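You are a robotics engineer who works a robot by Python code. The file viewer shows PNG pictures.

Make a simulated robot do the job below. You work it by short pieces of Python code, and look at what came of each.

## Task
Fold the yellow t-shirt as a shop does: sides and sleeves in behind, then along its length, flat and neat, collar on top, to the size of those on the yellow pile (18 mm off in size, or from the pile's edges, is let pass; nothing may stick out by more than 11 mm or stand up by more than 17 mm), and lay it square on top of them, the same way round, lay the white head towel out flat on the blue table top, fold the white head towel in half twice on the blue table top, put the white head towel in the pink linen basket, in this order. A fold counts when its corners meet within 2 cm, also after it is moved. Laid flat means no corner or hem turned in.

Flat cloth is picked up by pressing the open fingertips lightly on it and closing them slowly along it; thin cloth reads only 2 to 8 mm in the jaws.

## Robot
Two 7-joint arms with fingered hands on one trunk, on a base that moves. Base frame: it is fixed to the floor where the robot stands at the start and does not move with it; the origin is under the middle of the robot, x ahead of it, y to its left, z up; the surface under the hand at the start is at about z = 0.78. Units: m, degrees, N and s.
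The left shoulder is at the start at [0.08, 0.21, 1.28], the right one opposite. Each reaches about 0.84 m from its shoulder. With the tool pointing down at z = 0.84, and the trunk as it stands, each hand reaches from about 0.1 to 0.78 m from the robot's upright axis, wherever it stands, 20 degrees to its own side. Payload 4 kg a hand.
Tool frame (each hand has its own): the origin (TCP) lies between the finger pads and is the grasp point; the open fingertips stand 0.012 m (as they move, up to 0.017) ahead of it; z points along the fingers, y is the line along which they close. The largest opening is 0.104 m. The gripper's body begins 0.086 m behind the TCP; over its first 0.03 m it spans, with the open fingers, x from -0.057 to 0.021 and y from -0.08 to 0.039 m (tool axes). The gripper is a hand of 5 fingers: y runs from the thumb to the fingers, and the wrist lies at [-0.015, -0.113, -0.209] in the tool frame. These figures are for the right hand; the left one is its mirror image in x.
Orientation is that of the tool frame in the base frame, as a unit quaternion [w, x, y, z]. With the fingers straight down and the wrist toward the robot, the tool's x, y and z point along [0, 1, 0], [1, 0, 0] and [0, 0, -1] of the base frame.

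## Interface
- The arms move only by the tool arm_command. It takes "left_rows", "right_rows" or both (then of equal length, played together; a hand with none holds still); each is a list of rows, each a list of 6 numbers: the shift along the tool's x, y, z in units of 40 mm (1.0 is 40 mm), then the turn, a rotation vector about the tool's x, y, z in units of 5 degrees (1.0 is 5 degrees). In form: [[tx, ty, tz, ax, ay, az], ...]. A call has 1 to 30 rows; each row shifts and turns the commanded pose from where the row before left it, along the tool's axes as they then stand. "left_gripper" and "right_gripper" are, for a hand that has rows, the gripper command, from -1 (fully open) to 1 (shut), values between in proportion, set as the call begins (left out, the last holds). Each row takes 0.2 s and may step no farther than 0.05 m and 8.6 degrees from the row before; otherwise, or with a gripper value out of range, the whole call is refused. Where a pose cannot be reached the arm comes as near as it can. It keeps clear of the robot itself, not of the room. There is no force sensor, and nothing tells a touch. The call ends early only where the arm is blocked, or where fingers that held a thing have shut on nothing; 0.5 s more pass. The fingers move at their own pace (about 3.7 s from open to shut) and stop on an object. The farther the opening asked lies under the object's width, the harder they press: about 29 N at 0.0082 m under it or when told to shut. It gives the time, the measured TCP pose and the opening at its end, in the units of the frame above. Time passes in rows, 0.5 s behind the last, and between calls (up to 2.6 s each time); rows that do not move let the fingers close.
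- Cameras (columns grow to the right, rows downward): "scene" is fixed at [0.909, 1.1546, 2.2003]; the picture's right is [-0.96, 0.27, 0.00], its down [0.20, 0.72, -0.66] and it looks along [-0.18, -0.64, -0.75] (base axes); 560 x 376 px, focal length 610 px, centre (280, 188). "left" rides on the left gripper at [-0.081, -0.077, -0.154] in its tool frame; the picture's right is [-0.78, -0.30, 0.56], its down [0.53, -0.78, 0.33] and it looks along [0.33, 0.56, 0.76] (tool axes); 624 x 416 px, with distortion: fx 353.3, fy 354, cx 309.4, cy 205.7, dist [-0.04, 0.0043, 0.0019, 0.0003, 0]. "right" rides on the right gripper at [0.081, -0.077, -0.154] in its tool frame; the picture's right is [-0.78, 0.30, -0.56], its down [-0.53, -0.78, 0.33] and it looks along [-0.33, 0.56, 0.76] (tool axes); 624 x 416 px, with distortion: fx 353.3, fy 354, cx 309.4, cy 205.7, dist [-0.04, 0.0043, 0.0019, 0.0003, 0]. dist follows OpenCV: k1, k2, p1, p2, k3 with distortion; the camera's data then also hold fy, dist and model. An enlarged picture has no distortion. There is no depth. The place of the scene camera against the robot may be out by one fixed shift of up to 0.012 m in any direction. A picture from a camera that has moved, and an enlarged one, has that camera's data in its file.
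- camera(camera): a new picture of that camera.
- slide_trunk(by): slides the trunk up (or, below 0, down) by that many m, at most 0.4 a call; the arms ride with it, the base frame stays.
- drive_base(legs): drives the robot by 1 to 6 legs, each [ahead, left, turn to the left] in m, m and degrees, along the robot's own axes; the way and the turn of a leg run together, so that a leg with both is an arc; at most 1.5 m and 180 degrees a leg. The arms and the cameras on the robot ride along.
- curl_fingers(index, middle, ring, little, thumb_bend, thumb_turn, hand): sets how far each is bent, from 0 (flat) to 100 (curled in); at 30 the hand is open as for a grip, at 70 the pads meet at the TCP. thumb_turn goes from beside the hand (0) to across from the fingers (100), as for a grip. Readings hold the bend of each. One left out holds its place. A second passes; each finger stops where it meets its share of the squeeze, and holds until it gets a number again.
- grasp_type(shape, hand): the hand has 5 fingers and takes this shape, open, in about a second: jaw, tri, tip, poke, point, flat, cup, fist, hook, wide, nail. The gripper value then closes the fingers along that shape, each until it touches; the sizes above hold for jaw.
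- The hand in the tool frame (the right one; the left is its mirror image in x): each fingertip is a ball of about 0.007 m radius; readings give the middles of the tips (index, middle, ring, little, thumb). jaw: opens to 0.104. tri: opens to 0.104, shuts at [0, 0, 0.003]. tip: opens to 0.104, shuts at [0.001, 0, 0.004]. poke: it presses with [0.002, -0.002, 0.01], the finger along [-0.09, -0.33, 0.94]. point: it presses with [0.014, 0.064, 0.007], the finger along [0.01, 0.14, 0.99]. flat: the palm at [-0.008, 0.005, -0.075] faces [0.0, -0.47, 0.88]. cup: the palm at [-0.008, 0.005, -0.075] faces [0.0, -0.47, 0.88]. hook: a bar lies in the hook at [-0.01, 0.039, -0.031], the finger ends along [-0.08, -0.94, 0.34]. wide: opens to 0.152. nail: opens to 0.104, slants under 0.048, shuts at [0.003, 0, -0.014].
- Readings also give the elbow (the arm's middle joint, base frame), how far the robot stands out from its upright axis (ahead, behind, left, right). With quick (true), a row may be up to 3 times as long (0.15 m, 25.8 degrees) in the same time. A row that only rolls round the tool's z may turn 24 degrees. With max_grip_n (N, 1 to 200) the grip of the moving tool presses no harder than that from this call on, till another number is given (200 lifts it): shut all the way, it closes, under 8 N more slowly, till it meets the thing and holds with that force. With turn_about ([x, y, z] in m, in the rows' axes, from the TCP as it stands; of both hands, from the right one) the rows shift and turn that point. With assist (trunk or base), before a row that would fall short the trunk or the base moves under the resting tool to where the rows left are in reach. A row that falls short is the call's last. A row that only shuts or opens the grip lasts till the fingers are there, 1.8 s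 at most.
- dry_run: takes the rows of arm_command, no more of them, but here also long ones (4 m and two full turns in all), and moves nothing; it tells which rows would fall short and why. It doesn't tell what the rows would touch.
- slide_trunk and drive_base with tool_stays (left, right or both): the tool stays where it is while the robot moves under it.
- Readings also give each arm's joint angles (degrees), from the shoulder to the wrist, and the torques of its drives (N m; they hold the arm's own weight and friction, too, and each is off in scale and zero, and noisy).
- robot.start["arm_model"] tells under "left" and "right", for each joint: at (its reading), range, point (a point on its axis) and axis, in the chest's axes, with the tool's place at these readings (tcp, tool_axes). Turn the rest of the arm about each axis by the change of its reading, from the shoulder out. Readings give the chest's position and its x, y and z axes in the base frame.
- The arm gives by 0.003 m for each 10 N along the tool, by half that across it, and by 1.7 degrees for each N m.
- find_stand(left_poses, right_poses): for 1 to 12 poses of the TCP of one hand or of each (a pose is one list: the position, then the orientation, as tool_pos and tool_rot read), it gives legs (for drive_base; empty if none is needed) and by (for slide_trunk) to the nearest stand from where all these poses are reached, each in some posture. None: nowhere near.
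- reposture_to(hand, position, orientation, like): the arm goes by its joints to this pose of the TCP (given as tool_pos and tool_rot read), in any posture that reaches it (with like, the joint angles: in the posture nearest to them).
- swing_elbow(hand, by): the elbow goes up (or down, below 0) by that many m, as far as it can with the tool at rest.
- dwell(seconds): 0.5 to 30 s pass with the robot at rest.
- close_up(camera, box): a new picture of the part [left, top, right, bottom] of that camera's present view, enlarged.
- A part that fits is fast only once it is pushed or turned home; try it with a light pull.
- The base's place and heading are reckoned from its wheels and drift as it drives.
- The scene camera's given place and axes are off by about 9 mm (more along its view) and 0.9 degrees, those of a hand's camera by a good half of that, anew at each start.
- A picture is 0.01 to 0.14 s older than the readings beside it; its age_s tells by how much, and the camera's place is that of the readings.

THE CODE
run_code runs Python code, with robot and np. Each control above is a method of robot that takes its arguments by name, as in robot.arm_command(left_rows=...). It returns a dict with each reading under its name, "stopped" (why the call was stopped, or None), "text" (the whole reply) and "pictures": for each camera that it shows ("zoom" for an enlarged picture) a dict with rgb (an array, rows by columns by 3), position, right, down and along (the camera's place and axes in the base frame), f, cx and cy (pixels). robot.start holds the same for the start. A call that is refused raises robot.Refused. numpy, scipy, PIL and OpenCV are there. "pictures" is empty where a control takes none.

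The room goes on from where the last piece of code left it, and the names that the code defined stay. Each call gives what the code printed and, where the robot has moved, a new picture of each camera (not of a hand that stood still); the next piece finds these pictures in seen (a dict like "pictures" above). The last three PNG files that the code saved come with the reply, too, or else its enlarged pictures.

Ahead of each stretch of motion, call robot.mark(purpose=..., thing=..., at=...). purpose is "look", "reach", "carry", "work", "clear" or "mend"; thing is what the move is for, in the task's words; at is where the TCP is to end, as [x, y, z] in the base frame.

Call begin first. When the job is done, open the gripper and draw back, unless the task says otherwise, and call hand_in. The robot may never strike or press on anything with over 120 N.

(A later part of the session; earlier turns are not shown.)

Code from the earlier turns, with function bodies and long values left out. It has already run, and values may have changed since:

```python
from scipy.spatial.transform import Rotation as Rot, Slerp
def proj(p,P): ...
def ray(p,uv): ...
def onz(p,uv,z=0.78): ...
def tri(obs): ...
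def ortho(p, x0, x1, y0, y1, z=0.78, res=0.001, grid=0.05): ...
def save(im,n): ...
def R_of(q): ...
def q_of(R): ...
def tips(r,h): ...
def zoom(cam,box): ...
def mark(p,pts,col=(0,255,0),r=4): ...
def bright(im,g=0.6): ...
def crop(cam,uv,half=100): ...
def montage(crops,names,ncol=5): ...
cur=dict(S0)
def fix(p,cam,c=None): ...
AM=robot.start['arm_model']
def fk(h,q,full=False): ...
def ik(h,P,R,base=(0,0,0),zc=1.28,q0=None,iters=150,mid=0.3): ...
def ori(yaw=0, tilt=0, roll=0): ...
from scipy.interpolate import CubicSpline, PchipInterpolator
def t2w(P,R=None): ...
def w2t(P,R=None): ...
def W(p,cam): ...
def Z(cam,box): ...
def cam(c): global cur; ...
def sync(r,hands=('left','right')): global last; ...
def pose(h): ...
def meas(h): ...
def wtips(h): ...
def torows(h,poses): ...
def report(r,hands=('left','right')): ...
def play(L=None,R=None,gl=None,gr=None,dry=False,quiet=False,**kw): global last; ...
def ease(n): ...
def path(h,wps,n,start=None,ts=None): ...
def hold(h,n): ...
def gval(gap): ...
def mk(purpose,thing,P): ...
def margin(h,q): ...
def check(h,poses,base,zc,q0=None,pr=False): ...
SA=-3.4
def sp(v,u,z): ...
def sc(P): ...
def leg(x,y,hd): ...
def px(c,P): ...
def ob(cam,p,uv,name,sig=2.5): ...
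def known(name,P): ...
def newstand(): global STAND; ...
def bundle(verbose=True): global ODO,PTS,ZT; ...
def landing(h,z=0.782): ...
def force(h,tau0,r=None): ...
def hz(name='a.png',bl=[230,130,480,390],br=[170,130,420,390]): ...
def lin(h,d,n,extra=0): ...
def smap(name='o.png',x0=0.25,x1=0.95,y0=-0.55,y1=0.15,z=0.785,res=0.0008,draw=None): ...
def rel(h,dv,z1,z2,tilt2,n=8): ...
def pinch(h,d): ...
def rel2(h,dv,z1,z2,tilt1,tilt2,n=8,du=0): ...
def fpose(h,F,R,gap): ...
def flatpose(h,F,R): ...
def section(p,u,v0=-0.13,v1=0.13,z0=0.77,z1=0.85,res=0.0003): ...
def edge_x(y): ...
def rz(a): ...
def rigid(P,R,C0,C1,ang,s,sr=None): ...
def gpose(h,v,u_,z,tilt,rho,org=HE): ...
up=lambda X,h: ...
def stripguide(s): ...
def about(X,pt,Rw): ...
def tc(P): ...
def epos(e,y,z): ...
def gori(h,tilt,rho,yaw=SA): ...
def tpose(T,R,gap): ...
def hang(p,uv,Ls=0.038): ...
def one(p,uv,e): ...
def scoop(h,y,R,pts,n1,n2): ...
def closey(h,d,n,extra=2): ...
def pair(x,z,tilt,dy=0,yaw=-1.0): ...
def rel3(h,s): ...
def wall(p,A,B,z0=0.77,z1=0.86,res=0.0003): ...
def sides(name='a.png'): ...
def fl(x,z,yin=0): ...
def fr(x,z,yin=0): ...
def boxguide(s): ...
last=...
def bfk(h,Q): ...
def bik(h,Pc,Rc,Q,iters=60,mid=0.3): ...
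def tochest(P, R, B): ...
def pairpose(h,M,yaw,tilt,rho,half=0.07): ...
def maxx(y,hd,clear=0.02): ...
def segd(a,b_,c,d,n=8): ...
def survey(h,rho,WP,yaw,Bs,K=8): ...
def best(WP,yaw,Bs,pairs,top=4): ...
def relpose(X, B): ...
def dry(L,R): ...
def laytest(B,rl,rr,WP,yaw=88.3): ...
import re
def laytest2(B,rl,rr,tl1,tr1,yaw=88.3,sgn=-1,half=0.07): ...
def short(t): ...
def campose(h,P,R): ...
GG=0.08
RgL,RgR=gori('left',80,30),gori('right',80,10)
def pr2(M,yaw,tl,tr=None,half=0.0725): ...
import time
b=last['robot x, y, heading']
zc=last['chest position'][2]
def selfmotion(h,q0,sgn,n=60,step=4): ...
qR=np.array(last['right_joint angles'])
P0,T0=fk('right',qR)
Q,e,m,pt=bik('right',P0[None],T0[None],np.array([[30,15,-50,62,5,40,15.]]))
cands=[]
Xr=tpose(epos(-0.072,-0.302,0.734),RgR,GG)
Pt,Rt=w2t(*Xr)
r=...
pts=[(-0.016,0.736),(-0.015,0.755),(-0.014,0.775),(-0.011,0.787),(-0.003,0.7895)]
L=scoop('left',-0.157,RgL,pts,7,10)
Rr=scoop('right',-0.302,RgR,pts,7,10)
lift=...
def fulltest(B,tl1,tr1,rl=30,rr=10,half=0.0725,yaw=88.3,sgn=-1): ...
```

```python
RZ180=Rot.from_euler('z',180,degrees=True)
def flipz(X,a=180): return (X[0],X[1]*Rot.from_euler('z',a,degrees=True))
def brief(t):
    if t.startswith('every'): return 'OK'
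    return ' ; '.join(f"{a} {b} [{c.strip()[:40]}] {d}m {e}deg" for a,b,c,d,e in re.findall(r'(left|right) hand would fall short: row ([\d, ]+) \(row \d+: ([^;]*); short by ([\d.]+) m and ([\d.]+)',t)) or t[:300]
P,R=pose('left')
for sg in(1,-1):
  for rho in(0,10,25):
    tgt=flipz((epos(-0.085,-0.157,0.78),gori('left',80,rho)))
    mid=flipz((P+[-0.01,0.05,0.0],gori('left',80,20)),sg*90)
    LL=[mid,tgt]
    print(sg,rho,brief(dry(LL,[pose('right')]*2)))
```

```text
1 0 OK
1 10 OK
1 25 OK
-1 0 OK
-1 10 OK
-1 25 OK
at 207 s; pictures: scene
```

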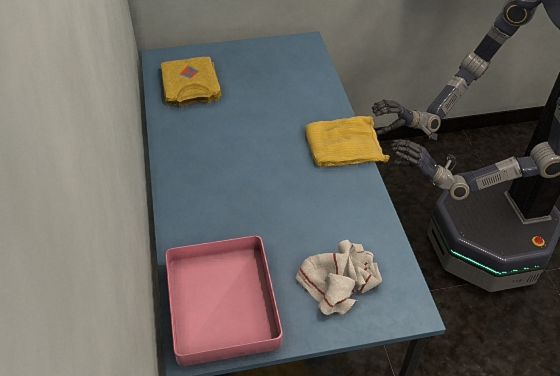

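```python
B0=(b[0],b[1],b[2]); zc=last['chest position'][2]
for sg in(1,-1):
    P,R=pose('left'); q=np.array(last['left_joint angles'])
    for k in range(1,10):
        X=flipz((P+[-0.01,0.05*np.sin(np.pi*k/9),0.0],gori('left',80,30-20*k/9)),sg*20*k)
        q,e,ea,el=ik('left',*w2t(*X),B0,zc,q,iters=60)
        print(sg,k,q.round(0),round(e,3),round(ea,1),el.round(2))
```

```text
1 1 [ -19.   12.   36.   58.  124.  -70. -146.] 0.0 0.0 [-0.3  -0.02  0.8 ]
1 2 [ -23.   17.   54.   60.  101.  -81. -152.] 0.0 0.0 [-0.27 -0.05  0.81]
1 3 [ -12.   17.   41.   65.   92.  -83. -161.] 0.0 0.0 [-0.27 -0.03  0.81]
1 4 [  12.   15.    8.   72.   90.  -77. -168.] 0.0 0.0 [-0.28  0.01  0.8 ]
1 5 [  55.   19.  -51.   80.   91.  -63. -171.] 0.0 0.0 [-0.29  0.08  0.81]
1 6 [  68.   38.  -87.   88.   90.  -41. -165.] 0.0 0.0 [-0.27  0.18  0.86]
1 7 [  57.   67. -111.   95.   61.  -18. -122.] 0.0 0.0 [-0.19  0.24  0.99]
1 8 [  51.   61. -104.   98.   33.  -40. -113.] 0.0 0.0 [-0.17  0.21  0.96]
1 9 [  39.   60. -102.   98.   20.  -60. -112.] 0.0 0.0 [-0.13  0.17  0.95]
-1 1 [ -68.   29.  108.   65.  111.  -65. -118.] 0.0 0.0 [-0.3  -0.15  0.84]
-1 2 [ -75.   36.  118.   72.  111.  -55. -105.] 0.0 0.0 [-0.31 -0.18  0.86]
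-1 3 [-80.  43. 122.  79. 110. -41. -92.] 0.0 0.0 [-0.33 -0.21  0.89]
-1 4 [-82.  49. 122.  86. 106. -25. -76.] 0.0 0.0 [-0.33 -0.23  0.91]
-1 5 [-91.  41. 111.  91. 103.   3. -47.] 0.0 0.0 [-0.37 -0.2   0.88]
-1 6 [-91.  37. 101.  95. 129.  25. -52.] 0.0 0.0 [-0.37 -0.18  0.86]
-1 7 [-86.  37.  93.  97. 140.  41. -46.] 0.0 0.0 [-0.35 -0.18  0.86]
-1 8 [-79.  53. 100.  98. 149.  45. -55.] 0.0 0.0 [-0.32 -0.24  0.92]
-1 9 [-70.  72. 111.  98. 154.  48. -66.] 0.0 0.0 [-0.27 -0.28  1.01]
at 207 s; pictures: none, as the robot has not moved
```

```python
def pG(M,yaw,tl,tr,rl=10,rr=10,half=0.0725):
    return flipz(pairpose('left',M,yaw,tl,rl,half)),pairpose('right',M,yaw,tr,rr,half)
def testG(B,rl=10,rr=10,tl0=25,tr0=10,tl1=-5,tr1=-5,tl2=-60,tr2=-52,yaw=88.3,carry=(0.55,-0.03,1.08)):
    P,R=pose('left')
    LL=[flipz((P+[-0.01,0.05,0.0],gori('left',80,20)),90),flipz((epos(-0.085,-0.157,0.78),gori('left',80,rl)))]; RR=[pose('right')]*2
    for a in[((0.228,-0.23,0.802),SA,80,80),((0.24,-0.23,0.88),SA,55,55),((0.25,-0.23,0.985),SA,tl0,tr0)]:
        l,r_=pG(*a,rl,rr); LL.append(l); RR.append(r_)
    M0=np.array([B[0],B[1],0])+rz(B[2]).apply(carry); W1=np.array([0.760,-0.770,1.045]); M1=W1+[0,0,0.03]
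    seq=[(M0,B[2],tl0,tr0)]+[(M0+(M1-M0)*s,B[2]+(yaw-B[2])*s,tl0+(tl1-tl0)*s,tr0+(tr1-tr0)*s) for s in(0.25,0.5,0.75,1)]
    seq+=[(W1,yaw,tl1,tr1),((0.761,-0.73,1.02),yaw,0.7*tl1+0.3*tl2,0.7*tr1+0.3*tr2),((0.762,-0.69,0.99),yaw,0.4*tl1+0.6*tl2,0.4*tr1+0.6*tr2),((0.764,-0.62,0.915),yaw,0.1*tl1+0.9*tl2,0.1*tr1+0.9*tr2),((0.765,-0.59,0.855),yaw,tl2,tr2),((0.765,-0.52,0.87),yaw,tl2,tr2)]
    for a in seq:
        l,r_=pG(*a,rl,rr); LL.append(relpose(l,B)); RR.append(relpose(r_,B))
    return brief(dry(LL,RR))
for y,hd in[(-0.515,12),(-0.515,0),(-0.515,-12),(-0.45,-10),(-0.45,-25),(-0.40,-25)]:
    B=(round(maxx(y,hd),3),y,hd,1.17); print(B,testG(B))
```

```text
(np.float64(0.232), -0.515, 12, 1.17) left 5, 6 [joint 4, 7 at its end (1 is at the shoul] 0.022m 6.0deg ; right 16 [the arm would meet the other arm] 0.016m 0.0deg
(np.float64(0.25), -0.515, 0, 1.17) left 5, 6 [joint 4, 7 at its end (1 is at the shoul] 0.022m 6.0deg ; right 14, 15, 16 [the arm would meet the other arm] 0.009m 1.0deg
(np.float64(0.242), -0.515, -12, 1.17) left 5, 6 [joint 4, 7 at its end (1 is at the shoul] 0.022m 6.0deg ; right 10, 11, 12, 13, 14, 15, 16 [joint 4 at its end (1 is at the shoulder] 0.005m 13.0deg
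(np.float64(0.249), -0.45, -10, 1.17) left 5, 6 [joint 4, 7 at its end (1 is at the shoul] 0.022m 6.0deg ; right 10, 11, 12, 14, 15, 16 [joint 4 at its end (1 is at the shoulder] 0.013m 16.0deg
(np.float64(0.225), -0.45, -25, 1.17) left 5, 6 [joint 4, 7 at its end (1 is at the shoul] 0.022m 6.0deg ; right 9, 10, 11, 12, 13, 14, 15, 16 [joint 4 at its end (1 is at the shoulder] 0.018m 13.0deg
(np.float64(0.228), -0.4, -25, 1.17) left 5, 6 [joint 4, 7 at its end (1 is at the shoul] 0.022m 6.0deg ; right 9, 10, 11, 12, 13, 14, 15, 16 [joint 4 at its end (1 is at the shoulder] 0.022m 16.0deg
at 207 s; pictures: scene
```

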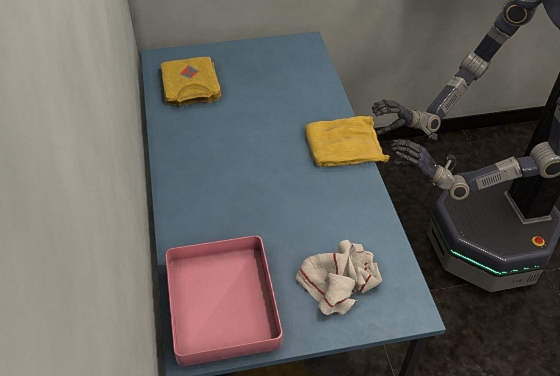

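```python
def testG(B,rl=10,rr=10,tl1=-5,tr1=-20,tl2=-60,tr2=-52,yaw=88.3,dx=0,dy=0,zend=0.85):
    P,R=pose('left')
    LL=[flipz((P+[-0.01,0.05,0.0],gori('left',80,20)),90),flipz((epos(-0.085,-0.157,0.78),gori('left',80,rl)))]; RR=[pose('right')]*2
    for a in[((0.228,-0.23,0.802),SA,80,80),((0.22,-0.23,0.87),SA,55,55),((0.195,-0.235,0.945),SA+5,35,30),((0.16,-0.26,1.0),SA+30,20,10)]:
        l,r_=pG(*a,rl,rr); LL.append(l); RR.append(r_)
    o=np.array([dx,dy,0]); W1=np.array([0.760,-0.770,1.045])
    seq=[(W1+[0,0,0.03],yaw,tl1,tr1),(W1,yaw,tl1,tr1),((0.761,-0.73,1.02),yaw,0.7*tl1+0.3*tl2,0.7*tr1+0.3*tr2),((0.762,-0.69,0.99),yaw,0.4*tl1+0.6*tl2,0.4*tr1+0.6*tr2),((0.764,-0.62,0.915),yaw,0.1*tl1+0.9*tl2,0.1*tr1+0.9*tr2),((0.765,-0.60,zend),yaw,tl2,tr2)]
    for a in seq:
        l,r_=pG(np.array(a[0])+o,*a[1:],rl,rr); LL.append(relpose(l,B)); RR.append(relpose(r_,B))
    LL.append(relpose((l[0]+[-0.02,0.08,0.01],l[1]),B)); RR.append(relpose((r_[0]+[0,0.075,0.01],r_[1]),B))
    return brief(dry(LL,RR))
for y,hd in[(-0.515,12),(-0.515,20),(-0.515,28),(-0.48,20)]:
  for zc_ in(1.17,1.23):
    B=(round(float(maxx(y,hd)),3),y,hd,zc_); print(B,testG(B))
```

```text
(0.232, -0.515, 12, 1.17) right 13 [the arm would meet the other arm] 0.04m 0.0deg
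(0.232, -0.515, 12, 1.23) right 13 [the arm would meet the other arm] 0.047m 0.0deg
(0.219, -0.515, 20, 1.17) left 7, 8, 9, 10, 11, 12, 13 [the arm would meet the other arm] 0.391m 38.0deg
(0.219, -0.515, 20, 1.23) left 7, 8, 9, 10, 11, 12, 13 [the arm would meet the other arm] 0.402m 39.0deg
(0.205, -0.515, 28, 1.17) left 7, 8, 9, 10, 11, 12, 13 [the arm would meet the other arm] 0.458m 33.0deg
(0.205, -0.515, 28, 1.23) left 7, 8, 9, 10, 11, 12, 13 [the arm would meet the other arm] 0.468m 33.0deg
(0.221, -0.48, 20, 1.17) left 7, 8, 9, 10, 11, 12, 13 [the arm would meet the other arm] 0.427m 38.0deg
(0.221, -0.48, 20, 1.23) left 7, 8, 9, 10, 11, 12, 13 [the arm would meet the other arm] 0.435m 38.0deg
at 207 s; pictures: scene
```

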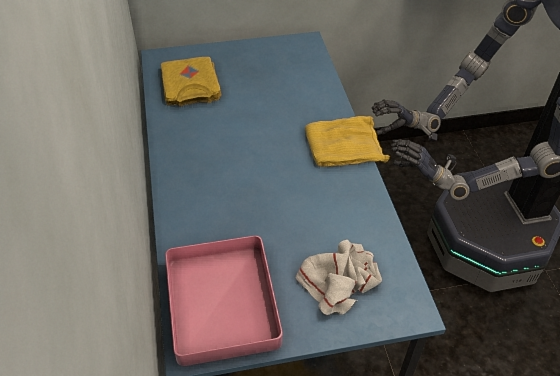

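```python
def wpts(h,q,B):
    p,T,ax,pt=fk(h,q,True); return rz(B[2]).apply(np.vstack([pt,p]))+[B[0],B[1],B[3]]
B=(0.232,-0.515,12,1.17)
for nm,a in[('W1',((0.760,-0.760,1.045),88.3,-10,-20)),('end',((0.765,-0.60,0.85),88.3,-60,-52))]:
  l,r_=pG(*a)
  for h,X in(('right',r_),('left',l)):
    Pc,Rc=tochest(X[0],X[1],np.array([B]))
    rng=np.random.default_rng(0); rg=np.array(AM[h]['range']); Q0=rng.uniform(rg[:,0]*0.8+rg[:,1]*0.2,rg[:,0]*0.2+rg[:,1]*0.8,(60,7))
    Q,e,m,pt=bik(h,np.repeat(Pc,60,0),np.repeat(Rc,60,0),Q0,iters=100,mid=0.1)
    ok=np.where(e<1e-3)[0]; E=np.array([wpts(h,Q[i],B) for i in ok]); o=np.argsort(E[:,3,2])
    print(nm,h,'TCP',X[0].round(2),'wrist',E[0,5].round(2),'shoulder',E[0,1].round(2))
    for k in o[::max(1,len(o)//9)]: print('    ',Q[ok[k]].round(0),'m',round(m[ok[k]]),'elbow',E[k,3].round(2))
```

```text
W1 right TCP [ 0.83 -0.76  1.04] wrist [ 0.88 -0.8   1.27] shoulder [ 0.35 -0.7   1.17]
     [  43.  102.  -92.   40.  119. -102.  -70.] m 13 elbow [ 0.59 -0.87  1.24]
     [  43.  102.  -92.   40.  119. -102.  -70.] m 13 elbow [ 0.59 -0.87  1.24]
     [  43.  102.  -92.   40.  119. -102.  -70.] m 13 elbow [ 0.59 -0.87  1.24]
     [  43.  102.  -93.   40.  119. -102.  -71.] m 13 elbow [ 0.59 -0.87  1.24]
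     [ 43. 104. -98.  40. -56. 100. 108.] m 15 elbow [ 0.59 -0.87  1.25]
     [ 42. 105. -99.  40. -55. 100. 108.] m 15 elbow [ 0.59 -0.87  1.25]
     [  42.  106. -101.   40.  -53.   99.  108.] m 16 elbow [ 0.59 -0.87  1.25]
     [   4.  110.  114.   40. -108. -106. -109.] m 9 elbow [ 0.63 -0.65  1.28]
     [   4.  110.  114.   40. -108. -106. -109.] m 9 elbow [ 0.63 -0.65  1.28]
     [  4. 110. 115.  40.  71. 105.  71.] m 10 elbow [ 0.62 -0.65  1.28]
W1 left TCP [ 0.69 -0.76  1.04] wrist [ 0.67 -0.61  1.23] shoulder [ 0.26 -0.29  1.17]
     [-49.  70.  -3.  53.  33. -84. -47.] m 31 elbow [ 0.49 -0.46  1.05]
     [-54.  70.  10.  53.  23. -87. -52.] m 28 elbow [ 0.47 -0.48  1.05]
     [-38.  73. -27.  53.  52. -77. -40.] m 38 elbow [ 0.52 -0.41  1.06]
     [ -35.   75.  -36.   53. -120.   74.  143.] m 29 elbow [ 0.53 -0.39  1.08]
     [-31.  78. -45.  53.  68. -70. -35.] m 45 elbow [ 0.54 -0.38  1.09]
     [-27.  83. -60.  53.  81. -64. -33.] m 41 elbow [ 0.55 -0.35  1.12]
     [-24.  90. -74.  53.  95. -56. -33.] m 34 elbow [ 0.56 -0.34  1.16]
     [-76. 102.  99.  53. 121.  74.  91.] m 22 elbow [ 0.37 -0.56  1.24]
     [ -24.  103. -102.   53.  -53.   44.  140.] m 21 elbow [ 0.55 -0.33  1.24]
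     [ -24.  105. -105.   53.  -49.   43.  139.] m 19 elbow [ 0.55 -0.33  1.25]
end right TCP [ 0.84 -0.6   0.85] wrist [ 0.89 -0.51  1.06] shoulder [ 0.35 -0.7   1.17]
     [  -8.   69.    1.   21.  -12. -103.  -63.] m 12 elbow [ 0.61 -0.61  1.04]
     [  -5.   69.  -14.   21.    3. -103.  -61.] m 12 elbow [ 0.61 -0.63  1.05]
     [  -2.   70.  -27.   21.   16. -103.  -58.] m 12 elbow [ 0.62 -0.64  1.05]
     [   2.   74.  -59.   21.   48. -100.  -53.] m 15 elbow [ 0.64 -0.67  1.08]
     [  3.  78. -81.  21.  69. -96. -51.] m 19 elbow [ 0.64 -0.68  1.1 ]
     [-18.  78.  85.  21.  86.  92. 108.] m 19 elbow [ 0.59 -0.54  1.11]
     [  3.  79. -89.  21.  77. -95. -51.] m 19 elbow [ 0.65 -0.68  1.11]
     [-18.  80.  95.  21.  76.  90. 109.] m 19 elbow [ 0.6  -0.54  1.12]
     [   3.   82. -104.   21.  -88.   92.  130.] m 19 elbow [ 0.65 -0.68  1.13]
     [   3.   82. -106.   21.  -85.   92.  129.] m 19 elbow [ 0.65 -0.68  1.14]
end left TCP [ 0.69 -0.6   0.85] wrist [ 0.68 -0.36  0.86] shoulder [ 0.26 -0.29  1.17]
     [-22.  28.   2.  51. -81.  77.  72.] m 38 elbow [ 0.38 -0.32  0.9 ]
     [-18.  28.  -6.  51. -76.  75.  71.] m 40 elbow [ 0.39 -0.3   0.9 ]
     [ -13.   28.  -16.   51.  109.  -73. -110.] m 42 elbow [ 0.39 -0.29  0.9 ]
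     [ -9.  29. -24.  51. -66.  71.  70.] m 44 elbow [ 0.39 -0.28  0.9 ]
     [ -40.   31.   36.   51.   81.  -86. -109.] m 29 elbow [ 0.38 -0.37  0.9 ]
     [ -44.   33.   47.   51.   74.  -89. -109.] m 26 elbow [ 0.38 -0.39  0.91]
     [ 10.  42. -75.  51. -25.  59.  57.] m 49 elbow [ 0.44 -0.2   0.94]
     [ 11.  50. -93.  51.  -3.  57.  47.] m 49 elbow [ 0.47 -0.18  0.98]
     [  10.   55. -104.   51.   12.   57.   41.] m 43 elbow [ 0.49 -0.18  1.  ]
     [-41.  71. 140.  51. 154. 105.  35.] m 7 elbow [ 0.51 -0.45  1.09]
at 207 s; pictures: none, as the robot has not moved
```

```python
RuL=gori('left',80,10)*RZ180
GL=0.088
def ipose(F,R,gap): return (np.array(F)-R.apply([0,gap/2+0.007,0.004]),R)   # by the point between index and middle tips
P,R=pose('left')
XL=ipose(epos(-0.075,-0.154,0.730),RuL,GL)
wps=[flipz((P+[-0.015,0.025,0.0],gori('left',80,24)),60),flipz((P+[-0.012,0.02,-0.002],gori('left',80,16)),120),XL]
n=26; t=np.linspace(0,1,n+1)[1:]
Ps=np.array([P]+[w[0] for w in wps]); Rs=Rot.concatenate([R]+[w[1] for w in wps]); ts=[0,1/3,2/3,1]
v=np.minimum(1,np.minimum(np.arange(1,n+1),np.arange(n,0,-1))/3.0); t=np.cumsum(v)/v.sum()
L=[(PchipInterpolator(ts,Ps)(s),Slerp(ts,Rs)(min(s,1))) for s in t]
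rows=np.array(torows('left',L)[0]); print(np.linalg.norm(rows[:,3:],axis=1).max()*5, XL[0])
print(dry(L,None))
tp=np.array([[-0.006,0.051,0.004],[0.028,0.052,0],[0.042,0.052,-0.016],[0,-0.051,0.003]])
print('max e',max((lambda Q:(Q[:,0]-edge_x(Q[:,1])).max())(P_+R_.apply(tp)) for P_,R_ in L))
mk('reach','yellow t-shirt',XL[0])
r=play(L,None,gl=gval(GL))
print(wtips('left').round(3))
```

```text
7.566097099356648 [ 0.16739539 -0.15360178  0.78090924]
every row is in reach
max e -0.05835626487698914
t 212.5 stopped None base [-0.4233, -0.203, -2.9] chest z 1.0991
left [ 0.1677 -0.1543  0.7811] err mm [ 0.3 -0.7  0.2] deg 0.5 gap 0.086 q [22, 24, -54, 94, 3, -68, -154] elb [-0.23  0.06  0.82]
[[ 0.164 -0.148  0.729]
 [ 0.16  -0.165  0.73 ]
 [ 0.153 -0.18   0.732]
 [ 0.134 -0.192  0.735]
 [ 0.179 -0.156  0.831]]
at 213 s; pictures: scene, left
```

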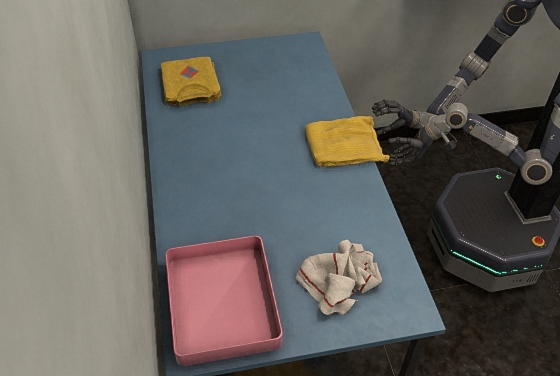

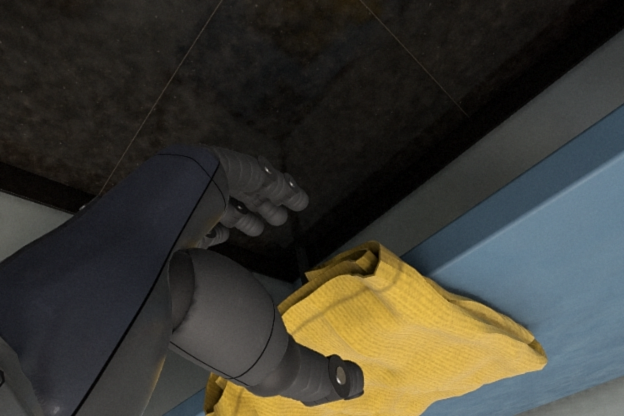

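```python
def testG(B,rl=10,rr=10,tl1=-5,tr1=-20,tl2=-60,tr2=-52,yaw=88.3,dx=0,dy=0,zend=0.85,y1=-0.765,wd=True):
    LL=[]; RR=[]
    for a in[((0.228,-0.23,0.802),SA,80,80),((0.22,-0.23,0.87),SA,55,55),((0.195,-0.235,0.945),SA+5,35,30),((0.16,-0.26,1.0),SA+25,20,10),((0.13,-0.36,1.01),SA+50,8,0)]:
        l,r_=pG(*a,rl,rr); LL.append(l); RR.append(r_)
    o=np.array([dx,dy,0]); W1=np.array([0.760,y1,1.045])
    seq=[(W1+[0,0.03,0.03],yaw,tl1,tr1),(W1,yaw,tl1,tr1),((0.761,-0.73,1.02),yaw,0.7*tl1+0.3*tl2,0.7*tr1+0.3*tr2),((0.762,-0.69,0.99),yaw,0.4*tl1+0.6*tl2,0.4*tr1+0.6*tr2),((0.764,-0.62,0.915),yaw,0.1*tl1+0.9*tl2,0.1*tr1+0.9*tr2),((0.765,-0.60,zend),yaw,tl2,tr2)]
    for a in seq:
        l,r_=pG(np.array(a[0])+o,*a[1:],rl,rr); LL.append(relpose(l,B)); RR.append(relpose(r_,B))
    if wd:
        r2=pairpose('right',np.array(a[0])+o+[0,0.07,0.015],yaw,-40,rr,0.0725)
        LL.append(relpose((l[0]+[-0.03,0.10,0.01],l[1]),B)); RR.append(relpose(r2,B))
    return brief(dry(LL,RR))
for y,hd in[(-0.515,8),(-0.515,12),(-0.515,16),(-0.53,12),(-0.5,10)]:
  for zc_ in(1.15,1.2):
    B=(round(float(maxx(y,hd)),3),y,hd,zc_); print(B,testG(B))
cam('right'); hz()
```

```text
(0.238, -0.515, 8, 1.15) right 11, 12 [the arm would meet the other arm] 0.026m 1.0deg
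(0.238, -0.515, 8, 1.2) right 11, 12 [the arm would meet the other arm] 0.044m 2.0deg
(0.232, -0.515, 12, 1.15) left 5, 6, 7, 8, 9, 10, 11, 12 [the arm would meet the other arm] 0.031m 7.0deg
(0.232, -0.515, 12, 1.2) right 12 [the arm would meet the other arm] 0.009m 2.0deg
(0.225, -0.515, 16, 1.15) left 5, 6, 7, 8, 9, 10, 11, 12 [the arm would meet the other arm] 0.031m 7.0deg
(0.225, -0.515, 16, 1.2) left 5, 6, 7, 8, 9, 10, 11, 12 [the arm would meet the other arm] 0.031m 7.0deg
(0.231, -0.53, 12, 1.15) right 12 [the arm would meet the other arm] 0.026m 4.0deg
(0.231, -0.53, 12, 1.2) right 12 [the arm would meet the other arm] 0.054m 9.0deg
(0.236, -0.5, 10, 1.15) left 5, 6, 7, 8, 9, 10, 11, 12 [the arm would meet the other arm] 0.031m 7.0deg
(0.236, -0.5, 10, 1.2) right 12 [the arm would meet the other arm] 0.018m 3.0deg
at 213 s; pictures: scene, a.png
```

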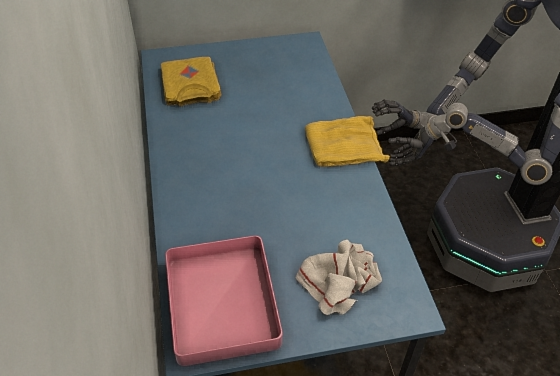

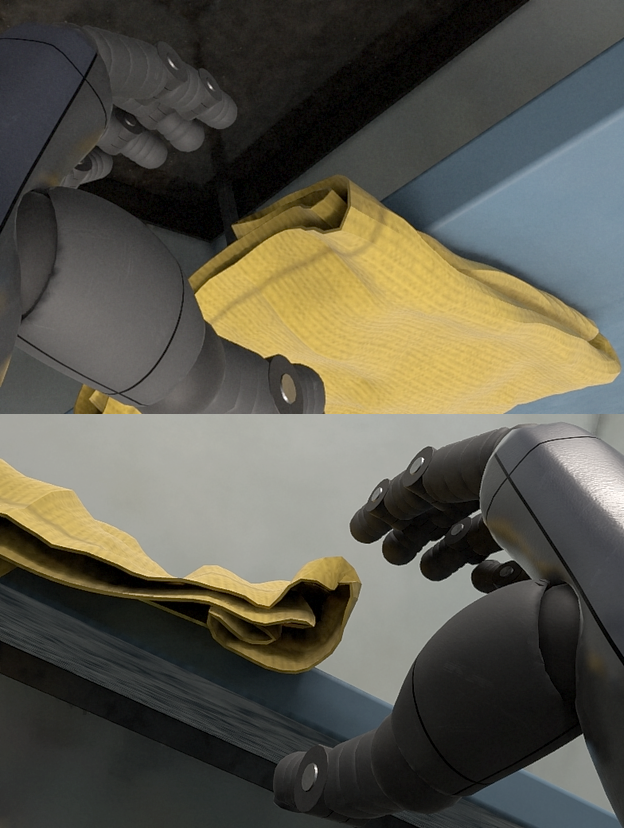

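```python
def testG(B,rl=10,rr=10,tl1=-15,tr1=-15,tl2=-60,tr2=-52,yaw=88.3,dx=0,dy=0,zend=0.85,y1=-0.765,wd=True):
    S=[((0.228,-0.23,0.802),SA,80,80),((0.22,-0.23,0.87),SA,55,55),((0.195,-0.235,0.945),SA+5,35,30),((0.16,-0.25,1.0),SA+20,20,10)]
    PP=[pG(*a,rl,rr) for a in S]
    o=np.array([dx,dy,0]); W1=np.array([0.760,y1,1.045])
    seq=[(W1+[0,0.03,0.03],yaw,tl1,tr1),(W1,yaw,tl1,tr1),((0.761,-0.73,1.02),yaw,0.7*tl1+0.3*tl2,0.7*tr1+0.3*tr2),((0.762,-0.69,0.99),yaw,0.4*tl1+0.6*tl2,0.4*tr1+0.6*tr2),((0.764,-0.62,0.915),yaw,0.1*tl1+0.9*tl2,0.1*tr1+0.9*tr2),((0.765,-0.60,zend),yaw,tl2,tr2)]
    Mc=relpose((seq[0][0]+o,rz(yaw)),B); yc=Mc[1].as_euler('zyx',degrees=True)[0]; a=S[-1]
    for s in np.linspace(0,1,9)[1:-1]:
        PP.append(pG(np.array(a[0])*(1-s)+Mc[0]*s,a[1]*(1-s)+yc*s,a[2]*(1-s)+tl1*s,a[3]*(1-s)+tr1*s,rl,rr))
    for i,a in enumerate(seq):
        if i>1:
            p=seq[i-1]; PP.append(tuple(relpose(X,B) for X in pG((np.array(a[0])+p[0])/2+o,yaw,(a[2]+p[2])/2,(a[3]+p[3])/2,rl,rr)))
        l,r_=pG(np.array(a[0])+o,*a[1:],rl,rr); PP.append((relpose(l,B),relpose(r_,B)))
    if wd:
        for s in(0.5,1):
            r2=pairpose('right',np.array(a[0])+o+s*np.array([0,0.07,0.015]),yaw,tr2+s*8,rr,0.0725)
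            PP.append((relpose((l[0]+s*np.array([-0.03,0.10,0.01]),l[1]),B),relpose(r2,B)))
    return brief(dry([p[0] for p in PP],[p[1] for p in PP]))
t0=time.time()
for rl,rr in[(10,10),(20,0),(10,0),(20,-8)]:
  for y,hd,zc_ in[(-0.515,6,1.15),(-0.515,12,1.15),(-0.515,12,1.2),(-0.515,17,1.2)]:
    B=(round(float(maxx(y,hd)),3),y,hd,zc_); print(rl,rr,B,testG(B,rl,rr),round(time.time()-t0))
```

```text
10 10 (0.241, -0.515, 6, 1.15) right 20, 21, 22, 23 [the arm would meet the other arm] 0.004m 0.0deg 1
10 10 (0.232, -0.515, 12, 1.15) left 7, 8, 9, 10, 11, 12, 13, 14, 15, 16, 17, 18, 19, 20, 21, 22, 23 [the arm would meet the other arm] 0.035m 6.0deg 2
10 10 (0.232, -0.515, 12, 1.2) left 7, 8, 9, 10, 11, 12, 13, 14, 15, 16, 17, 18, 19, 20, 21, 22, 23 [the arm would meet the other arm] 0.048m 8.0deg 3
10 10 (0.223, -0.515, 17, 1.2) left 6, 7, 8, 9, 10, 11, 12, 13, 14, 15, 16, 17, 18, 19, 20, 21, 22, 23 [the arm would meet the other arm] 0.009m 1.0deg 5
20 0 (0.241, -0.515, 6, 1.15) left 6, 7, 8, 14, 15, 16 [the arm would meet the other arm] 0.023m 5.0deg 5
20 0 (0.232, -0.515, 12, 1.15) left 10, 11 [the arm would meet the other arm] 0.026m 4.0deg ; right 20 [the arm would meet the other arm] 0.006m 0.0deg 7
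20 0 (0.232, -0.515, 12, 1.2) left 10, 11, 12, 13 [the arm would meet the other arm] 0.02m 3.0deg ; right 20 [the arm would meet the other arm] 0.021m 1.0deg 9
20 0 (0.223, -0.515, 17, 1.2) left 6, 7, 8, 9, 10, 11, 12, 13, 14, 15, 16, 17, 18, 19 [the arm would meet the other arm] 0.043m 6.0deg 10
10 0 (0.241, -0.515, 6, 1.15) left 6, 7, 8, 9, 10, 11, 12, 13, 14, 15, 16, 17, 18 [the arm would meet the other arm] 0.027m 5.0deg 11
10 0 (0.232, -0.515, 12, 1.15) right 20 [the arm would meet the other arm] 0.007m 0.0deg 12
10 0 (0.232, -0.515, 12, 1.2) left 6, 7, 8, 9, 10, 11, 12, 13, 14, 15, 16, 17, 18 [the arm would meet the other arm] 0.036m 6.0deg 13
10 0 (0.223, -0.515, 17, 1.2) left 11 [the arm would meet the other arm] 0.047m 7.0deg ; right 21 [the arm would meet the other arm] 0.024m 1.0deg 15
20 -8 (0.241, -0.515, 6, 1.15) left 6, 7, 8, 9, 10, 11, 12, 13, 14, 15 [the arm would meet the other arm] 0.023m 5.0deg ; right 4, 5, 6, 7, 8, 9, 10, 11, 12, 13, 14, 15, 16, 17, 18, 19, 20, 21, 22, 23 [joint 5, 7 at its end (1 is at the shoul] 0.046m 20.0deg 16
20 -8 (0.232, -0.515, 12, 1.15) left 6, 7, 8, 9, 10, 11, 12, 13, 14, 15, 16, 17, 18 [the arm would meet the other arm] 0.033m 6.0deg ; right 4, 5, 6, 7, 8, 9, 10, 11, 12, 13, 14, 15, 16, 17, 18, 19, 20, 21, 22, 23 [joint 5, 7 at its end (1 is at the shoul] 0.046m 20.0deg 18
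20 -8 (0.232, -0.515, 12, 1.2) left 6, 7, 8, 9, 10, 11, 12, 13, 14, 15, 16, 17, 18 [the arm would meet the other arm] 0.03m 5.0deg ; right 4, 5, 6, 7, 8, 9, 10, 11, 12, 13, 14, 15, 16, 17, 18, 19, 20, 21, 22, 23 [joint 5, 7 at its end (1 is at the shoul] 0.046m 20.0deg 20
20 -8 (0.223, -0.515, 17, 1.2) left 6, 7, 8, 9, 10, 11, 12, 13, 14, 15, 16, 17, 18 [the arm would meet the other arm] 0.042m 6.0deg ; right 4, 5, 6, 7, 8, 9, 10, 11, 12, 13, 14, 15, 16, 17, 18, 19, 20, 21, 22, 23 [joint 5, 7 at its end (1 is at the shoul] 0.046m 20.0deg 22
at 213 s; pictures: scene
```

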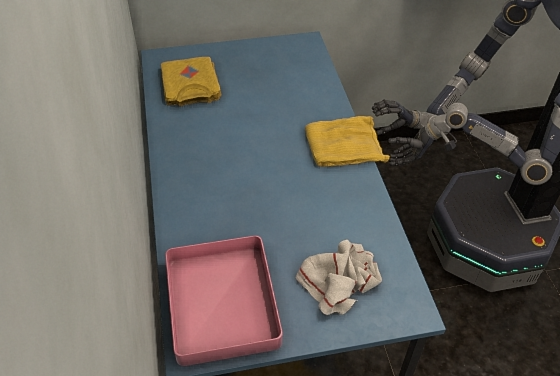

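```python
Bn=(b[0],b[1],b[2],last['chest position'][2])
def bw(x,y,z): return np.array([b[0],b[1],0])+rz(b[2]).apply([x,y,z])
# same place, same row / different rows
Xl=(bw(0.5,0.0,1.0),ori(-60,20,0)); Xr=(bw(0.5,0.0,1.0),ori(60,20,0)); Hl=(bw(0.5,0.25,1.0),ori(-60,20,0)); Hr=(bw(0.5,-0.25,1.0),ori(60,20,0))
print('same row',brief(dry([Hl,Xl,Hl],[Hr,Xr,Hr])))
print('diff rows',brief(dry([Hl,Xl,Hl,Hl],[Hr,Hr,Hr,Xr])))
print('diff rows2',brief(dry([Hl,Hl,Hl,Xl],[Hr,Xr,Hr,Hr])))
def upto(rl,rr,tl,tr,half,yawend,M):
    S=[((0.228,-0.23,0.802),SA,80,80),((0.22,-0.23,0.87),SA,55,55),((0.195,-0.235,0.945),SA+5,35,30),((0.16,-0.25,1.0),SA+20,20,10)]
    a=S[-1]
    for s in np.linspace(0,1,9)[1:]: S.append((np.array(a[0])*(1-s)+M*s,a[1]*(1-s)+(b[2]+yawend)*s,a[2]*(1-s)+tl*s,a[3]*(1-s)+tr*s))
    PP=[pG(*a,rl,rr,half) for a in S]
    return brief(dry([p[0] for p in PP],[p[1] for p in PP]))
for half in(0.0725,0.1,0.13):
  for M in[(0.5,0,1.0),(0.48,-0.15,1.0),(0.47,-0.33,1.0)]:
    print(half,M,upto(10,5,-10,-10,half,78,bw(*M)))
```

```text
same row OK
diff rows OK
diff rows2 OK
0.0725 (0.5, 0, 1.0) OK
0.0725 (0.48, -0.15, 1.0) left 12 [the arm would meet the other arm] 0.017m 5.0deg ; right 12 [the arm would meet the other arm] 0.007m 4.0deg
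0.0725 (0.47, -0.33, 1.0) left 6, 7, 8, 9, 10, 11, 12 [the arm would meet the other arm] 0.022m 4.0deg
0.1 (0.5, 0, 1.0) OK
0.1 (0.48, -0.15, 1.0) left 9, 10, 11, 12 [the arm would meet the other arm] 0.008m 2.0deg
0.1 (0.47, -0.33, 1.0) left 7, 8, 9, 10, 11, 12 [the arm would meet the other arm] 0.024m 4.0deg
0.13 (0.5, 0, 1.0) OK
0.13 (0.48, -0.15, 1.0) OK
0.13 (0.47, -0.33, 1.0) left 8, 9, 10, 11, 12 [the arm would meet the other arm] 0.019m 3.0deg
at 213 s; pictures: scene
```

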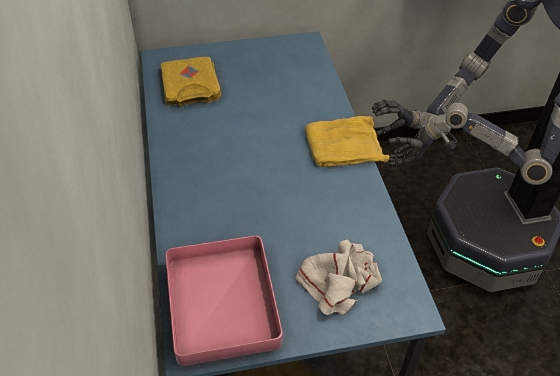

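```python
Far=(bw(0.35,-0.6,1.1),ori(0,20,0))
tL=(bw(0.33,-0.2,0.77),ori(-70,50,0))   # at the right forearm's present place
print('right stays  ',brief(dry([Hl,tL],[pose('right')]*2)))
print('right leaves ',brief(dry([Hl,Hl,tL],[Hr,Far,Far])))
# both wrists at the same place
Xl=(bw(0.55,0.0,1.0),ori(0,20,0)); Xr=(bw(0.55,0.0,1.0),ori(0,20,0))
print('same pose',brief(dry([Hl,Xl],[Hr,Xr])))
print('same pose, diff rows',brief(dry([Hl,Xl,Hl,Hl],[Hr,Hr,Hr,Xr])))
print('same pose, diff rows2',brief(dry([Hl,Hl,Hl,Xl],[Hr,Xr,Hr,Hr])))
def upto2(rl,rr,tl,tr,half,yawend,M,right=None):
    S=[((0.228,-0.23,0.802),SA,80,80),((0.22,-0.23,0.87),SA,55,55),((0.195,-0.235,0.945),SA+5,35,30),((0.16,-0.25,1.0),SA+20,20,10)]
    a=S[-1]
    for s in np.linspace(0,1,9)[1:]: S.append((np.array(a[0])*(1-s)+M*s,a[1]*(1-s)+(b[2]+yawend)*s,a[2]*(1-s)+tl*s,a[3]*(1-s)+tr*s))
    PP=[pG(*a,rl,rr,half) for a in S]
    return brief(dry([p[0] for p in PP],[right]*len(PP) if right else None))
print('left alone',upto2(10,5,-10,-10,0.0725,78,bw(0.47,-0.33,1.0)))
print('left, right far',upto2(10,5,-10,-10,0.0725,78,bw(0.47,-0.33,1.0),Far))
```

```text
right stays   left 2 [the arm would meet the other arm] 0.07m 4.0deg
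right leaves  OK
same pose right 2 [joint 5, 7 at its end (1 is at the shoul] 0.091m 21.0deg
same pose, diff rows right 4 [joint 5, 7 at its end (1 is at the shoul] 0.091m 21.0deg
same pose, diff rows2 right 2, 3 [joint 5, 7 at its end (1 is at the shoul] 0.091m 21.0deg
left alone OK
left, right far OK
at 213 s; pictures: scene
```

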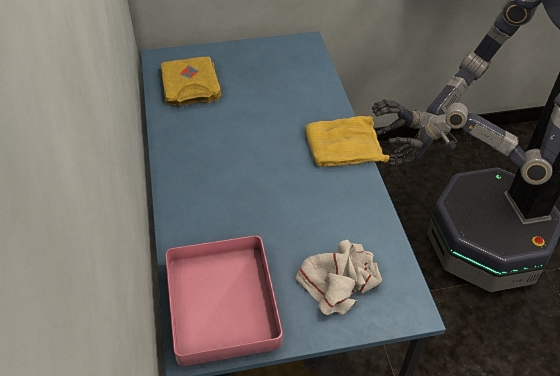

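```python
def testG2(B,S,rl=10,rr=10,tl1=-15,tr1=-15,tl2=-60,tr2=-50,yaw=88.3,dx=0,dy=0,zend=0.855,y1=-0.765,wd=True):
    PP=[pG(*a,rl,rr) for a in S]
    o=np.array([dx,dy,0]); W1=np.array([0.760,y1,1.045])
    seq=[(W1+[0,0.03,0.03],yaw,tl1,tr1),(W1,yaw,tl1,tr1),((0.761,-0.73,1.02),yaw,0.7*tl1+0.3*tl2,0.7*tr1+0.3*tr2),((0.762,-0.69,0.99),yaw,0.4*tl1+0.6*tl2,0.4*tr1+0.6*tr2),((0.764,-0.62,0.915),yaw,0.1*tl1+0.9*tl2,0.1*tr1+0.9*tr2),((0.765,-0.60,zend),yaw,tl2,tr2)]
    Mc=relpose((seq[0][0]+o,rz(yaw)),B); yc=Mc[1].as_euler('zyx',degrees=True)[0]; a=S[-1]
    for s in np.linspace(0,1,7)[1:-1]:
        PP.append(pG(np.array(a[0])*(1-s)+Mc[0]*s,a[1]*(1-s)+yc*s,a[2]*(1-s)+tl1*s,a[3]*(1-s)+tr1*s,rl,rr))
    for i,a in enumerate(seq):
        l,r_=pG(np.array(a[0])+o,*a[1:],rl,rr); PP.append((relpose(l,B),relpose(r_,B)))
    if wd:
        r2=pairpose('right',np.array(a[0])+o+np.array([0,0.07,0.015]),yaw,tr2+8,rr,0.0725)
        PP.append((relpose((l[0]+np.array([-0.03,0.10,0.01]),l[1]),B),relpose(r2,B)))
    return brief(dry([p[0] for p in PP],[p[1] for p in PP]))
SS={}
SS['early']=[((0.228,-0.23,0.802),SA,80,80),((0.225,-0.23,0.825),SA+12,76,76),((0.22,-0.23,0.86),SA+26,64,64),((0.21,-0.23,0.90),SA+36,48,48),((0.195,-0.235,0.95),SA+46,30,30),((0.16,-0.25,1.0),SA+56,12,10)]
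SS['mid']=[((0.228,-0.23,0.802),SA,80,80),((0.225,-0.23,0.825),SA+5,74,74),((0.22,-0.23,0.86),SA+14,60,60),((0.21,-0.23,0.90),SA+24,45,45),((0.195,-0.235,0.95),SA+36,30,30),((0.16,-0.25,1.0),SA+50,12,10)]
SS['side']=[((0.228,-0.23,0.802),SA,80,80),((0.225,-0.26,0.825),SA+6,74,74),((0.215,-0.30,0.86),SA+16,60,60),((0.20,-0.34,0.90),SA+26,45,45),((0.18,-0.37,0.95),SA+38,30,30),((0.15,-0.41,1.0),SA+50,12,10)]
for k,S in SS.items():
  for rl,rr in[(10,10),(10,3),(10,18)]:
    for y,hd,zc_ in[(-0.515,12,1.17),(-0.515,17,1.17)]:
      B=(round(float(maxx(y,hd)),3),y,hd,zc_); print(k,rl,rr,B,testG2(B,S,rl,rr))
```

```text
early 10 10 (0.232, -0.515, 12, 1.17) OK
early 10 10 (0.223, -0.515, 17, 1.17) OK
early 10 3 (0.232, -0.515, 12, 1.17) OK
early 10 3 (0.223, -0.515, 17, 1.17) OK
early 10 18 (0.232, -0.515, 12, 1.17) right 18 [joint 4 at its end (1 is at the shoulder] 0.013m 1.0deg
early 10 18 (0.223, -0.515, 17, 1.17) OK
mid 10 10 (0.232, -0.515, 12, 1.17) OK
mid 10 10 (0.223, -0.515, 17, 1.17) OK
mid 10 3 (0.232, -0.515, 12, 1.17) OK
mid 10 3 (0.223, -0.515, 17, 1.17) OK
mid 10 18 (0.232, -0.515, 12, 1.17) right 18 [joint 4 at its end (1 is at the shoulder] 0.013m 1.0deg
mid 10 18 (0.223, -0.515, 17, 1.17) OK
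side 10 10 (0.232, -0.515, 12, 1.17) OK
side 10 10 (0.223, -0.515, 17, 1.17) OK
side 10 3 (0.232, -0.515, 12, 1.17) OK
side 10 3 (0.223, -0.515, 17, 1.17) OK
side 10 18 (0.232, -0.515, 12, 1.17) right 18 [joint 4 at its end (1 is at the shoulder] 0.013m 1.0deg
side 10 18 (0.223, -0.515, 17, 1.17) OK
at 213 s; pictures: scene
```

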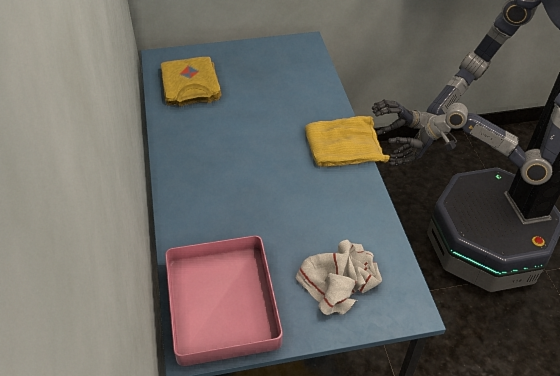

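```python
pts=[(-0.017,0.733),(-0.015,0.755),(-0.014,0.775),(-0.011,0.787),(-0.003,0.7895)]
GLm=0.086
a=path('left',[ipose(epos(pts[0][0],-0.154,0.731),RuL,GLm)],7)
L=a+path('left',[ipose(epos(e,-0.154,z+0.0005),RuL,GLm) for e,z in pts[1:]],10,start=a[-1])
Rr=scoop('right',-0.302,RgR,pts,7,10)
print(dry(L,Rr))
mk('reach','yellow t-shirt',Rr[-1][0])
r=play(L,Rr)
for h in('left','right'):
    T=wtips(h); print(h,[(round(p[0]-edge_x(p[1]),3),round(p[1],3),round(p[2],3)) for p in T.tolist()])
cam('left');cam('right'); hz()
```

```text
every row is in reach
t 216.4 stopped None base [-0.4233, -0.203, -2.9] chest z 1.0989
left [ 0.2398 -0.1547  0.8399] err mm [ 0.5 -1.1 -0. ] deg 0.3 gap 0.086 q [15, 42, -48, 84, 14, -71, -153] elb [-0.15  0.06  0.87]
right [ 0.231  -0.3024  0.8362] err mm [ 0.   0.4 -0.1] deg 0.6 gap 0.0806 q [26, 29, -72, 61, 58, 50, -29] elb [-0.24 -0.5   0.83]
left [(-0.001, -0.149, 0.788), (-0.005, -0.165, 0.789), (-0.011, -0.181, 0.79), (-0.029, -0.192, 0.794), (0.014, -0.156, 0.89)]
right [(0.014, -0.297, 0.882), (0.017, -0.313, 0.881), (0.016, -0.33, 0.883), (0.004, -0.347, 0.883), (-0.003, -0.302, 0.788)]
at 216 s; pictures: scene, right, left, a.png
```

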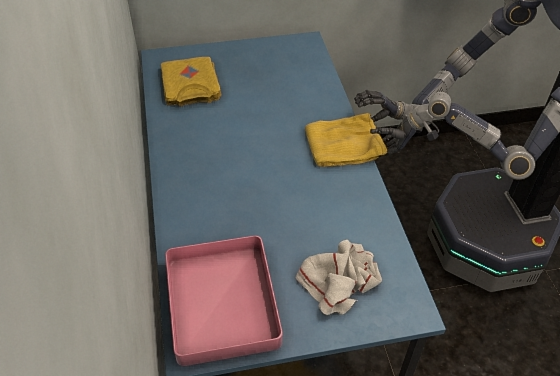

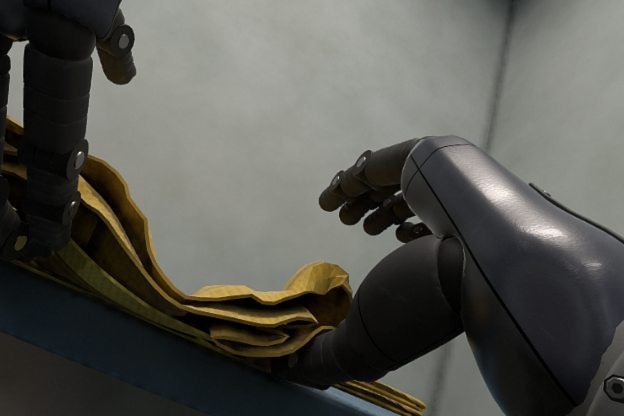

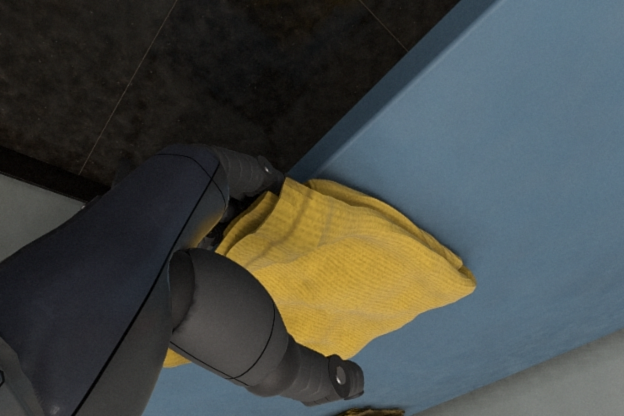

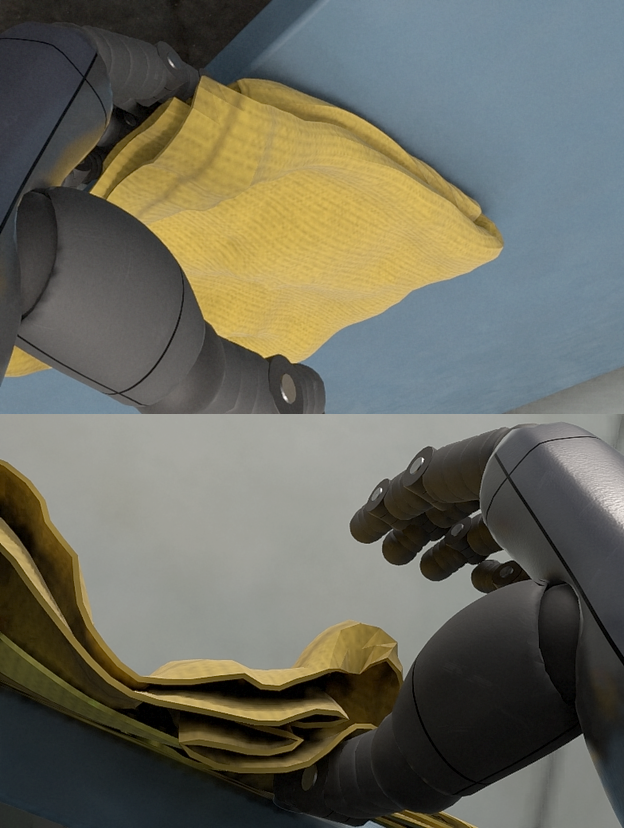

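```python
z1=Z('right',[0,150,210,360]); z2=Z('right',[190,250,400,400]); z3=Z('left',[210,140,390,270])
save(bright(z1['rgb'],0.5),'a.png'); save(bright(z2['rgb'],0.5),'b.png'); save(bright(z3['rgb'],0.6),'c.png')
print(proj(z1,wtips('left')).round(0)); print(proj(z3,wtips('left')).round(0)); print(proj(z2,wtips('right')).round(0))
```

```text
[[ -69.  128.]
 [  10.  156.]
 [  79.  179.]
 [ 125.  173.]
 [ 260. -149.]]
[[303. 199.]
 [236. 246.]
 [164. 285.]
 [ 54. 306.]
 [461. 769.]]
[[ 405. -135.]
 [ 458.  -97.]
 [ 522.  -71.]
 [ 613.  -48.]
 [ 290.  305.]]
at 216 s; pictures: a.png, b.png, c.png
```

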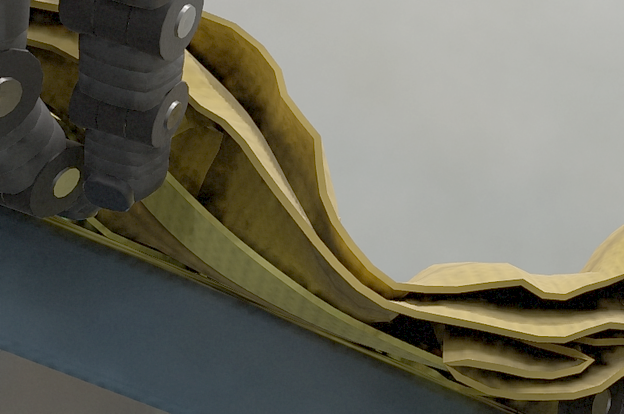

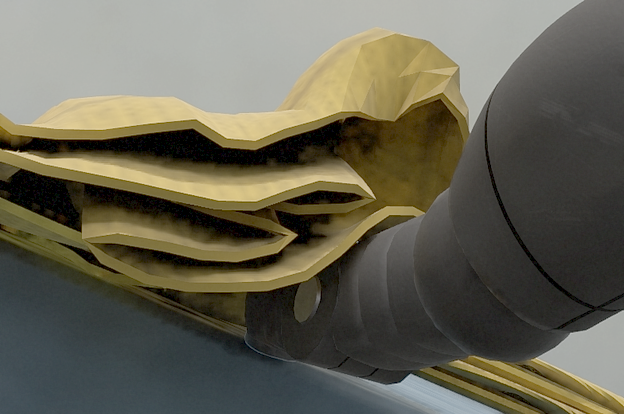

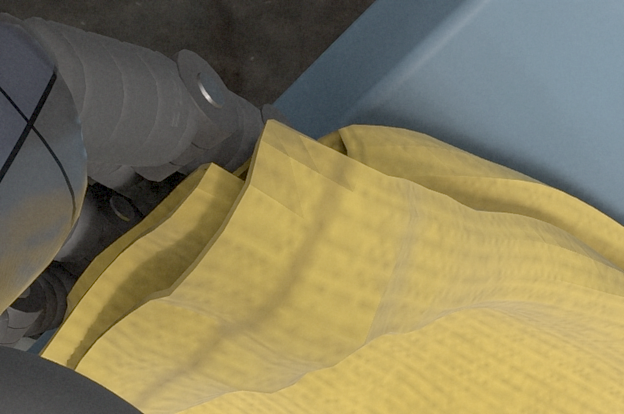

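```python
def E(P): return (round(float(P[0]-edge_x(P[1])),4),round(float(P[1]),4),round(float(P[2]),4))
for nm,uv in[('corner',(345,128)),('edge1',(310,140)),('edge2',(240,165)),('hem corner',(270,122)),('inner hem',(212,165))]:
    print(nm,[E(onz(z3,uv,z)) for z in(0.785,0.795,0.805,0.815)])
print('table edge',[E(onz(z3,uv,0.778)) for uv in[(490,0),(400,75)]])
pl=W(cur['left'],'left')
print('fold corner',[E(onz(pl,(474,282),z)) for z in(0.79,0.80)])
zs=Z('scene',[295,95,415,180]); im=bright(zs['rgb'],0.7); save(im,'a.png')
print(proj(zs,wtips('left')).round(0),proj(zs,wtips('right')).round(0))
z4=Z('left',[255,155,335,210]); save(bright(z4['rgb'],0.45),'b.png')
z5=Z('right',[235,335,335,400]); save(bright(z5['rgb'],0.35),'c.png'); print(z5['position'],z4['position'])
```

```text
corner [(-0.0046, -0.1322, 0.785), (-0.0123, -0.1261, 0.795), (-0.0201, -0.12, 0.805), (-0.0278, -0.1139, 0.815)]
edge1 [(-0.0082, -0.138, 0.785), (-0.0157, -0.1315, 0.795), (-0.0232, -0.125, 0.805), (-0.0307, -0.1185, 0.815)]
edge2 [(-0.0154, -0.1498, 0.785), (-0.0224, -0.1425, 0.795), (-0.0294, -0.1353, 0.805), (-0.0364, -0.128, 0.815)]
hem corner [(-0.0175, -0.1381, 0.785), (-0.0244, -0.1316, 0.795), (-0.0313, -0.1251, 0.805), (-0.0382, -0.1186, 0.815)]
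inner hem [(-0.0199, -0.1524, 0.785), (-0.0266, -0.1449, 0.795), (-0.0333, -0.1375, 0.805), (-0.0401, -0.1301, 0.815)]
table edge [(0.0021, -0.0986, 0.778), (0.0006, -0.1206, 0.778)]
fold corner [(0.2207, -0.1515, 0.79), (0.1974, -0.1438, 0.8)]
[[364. 268.]
 [362. 251.]
 [364. 235.]
 [382. 217.]
 [358. 164.]] [[301.  48.]
 [291.  35.]
 [287.  20.]
 [296.   4.]
 [308. 132.]]
[ 0.05622941 -0.23678722  0.78777606] [ 0.1217134  -0.03892273  0.9375697 ]
at 216 s; pictures: a.png, b.png, c.png
```

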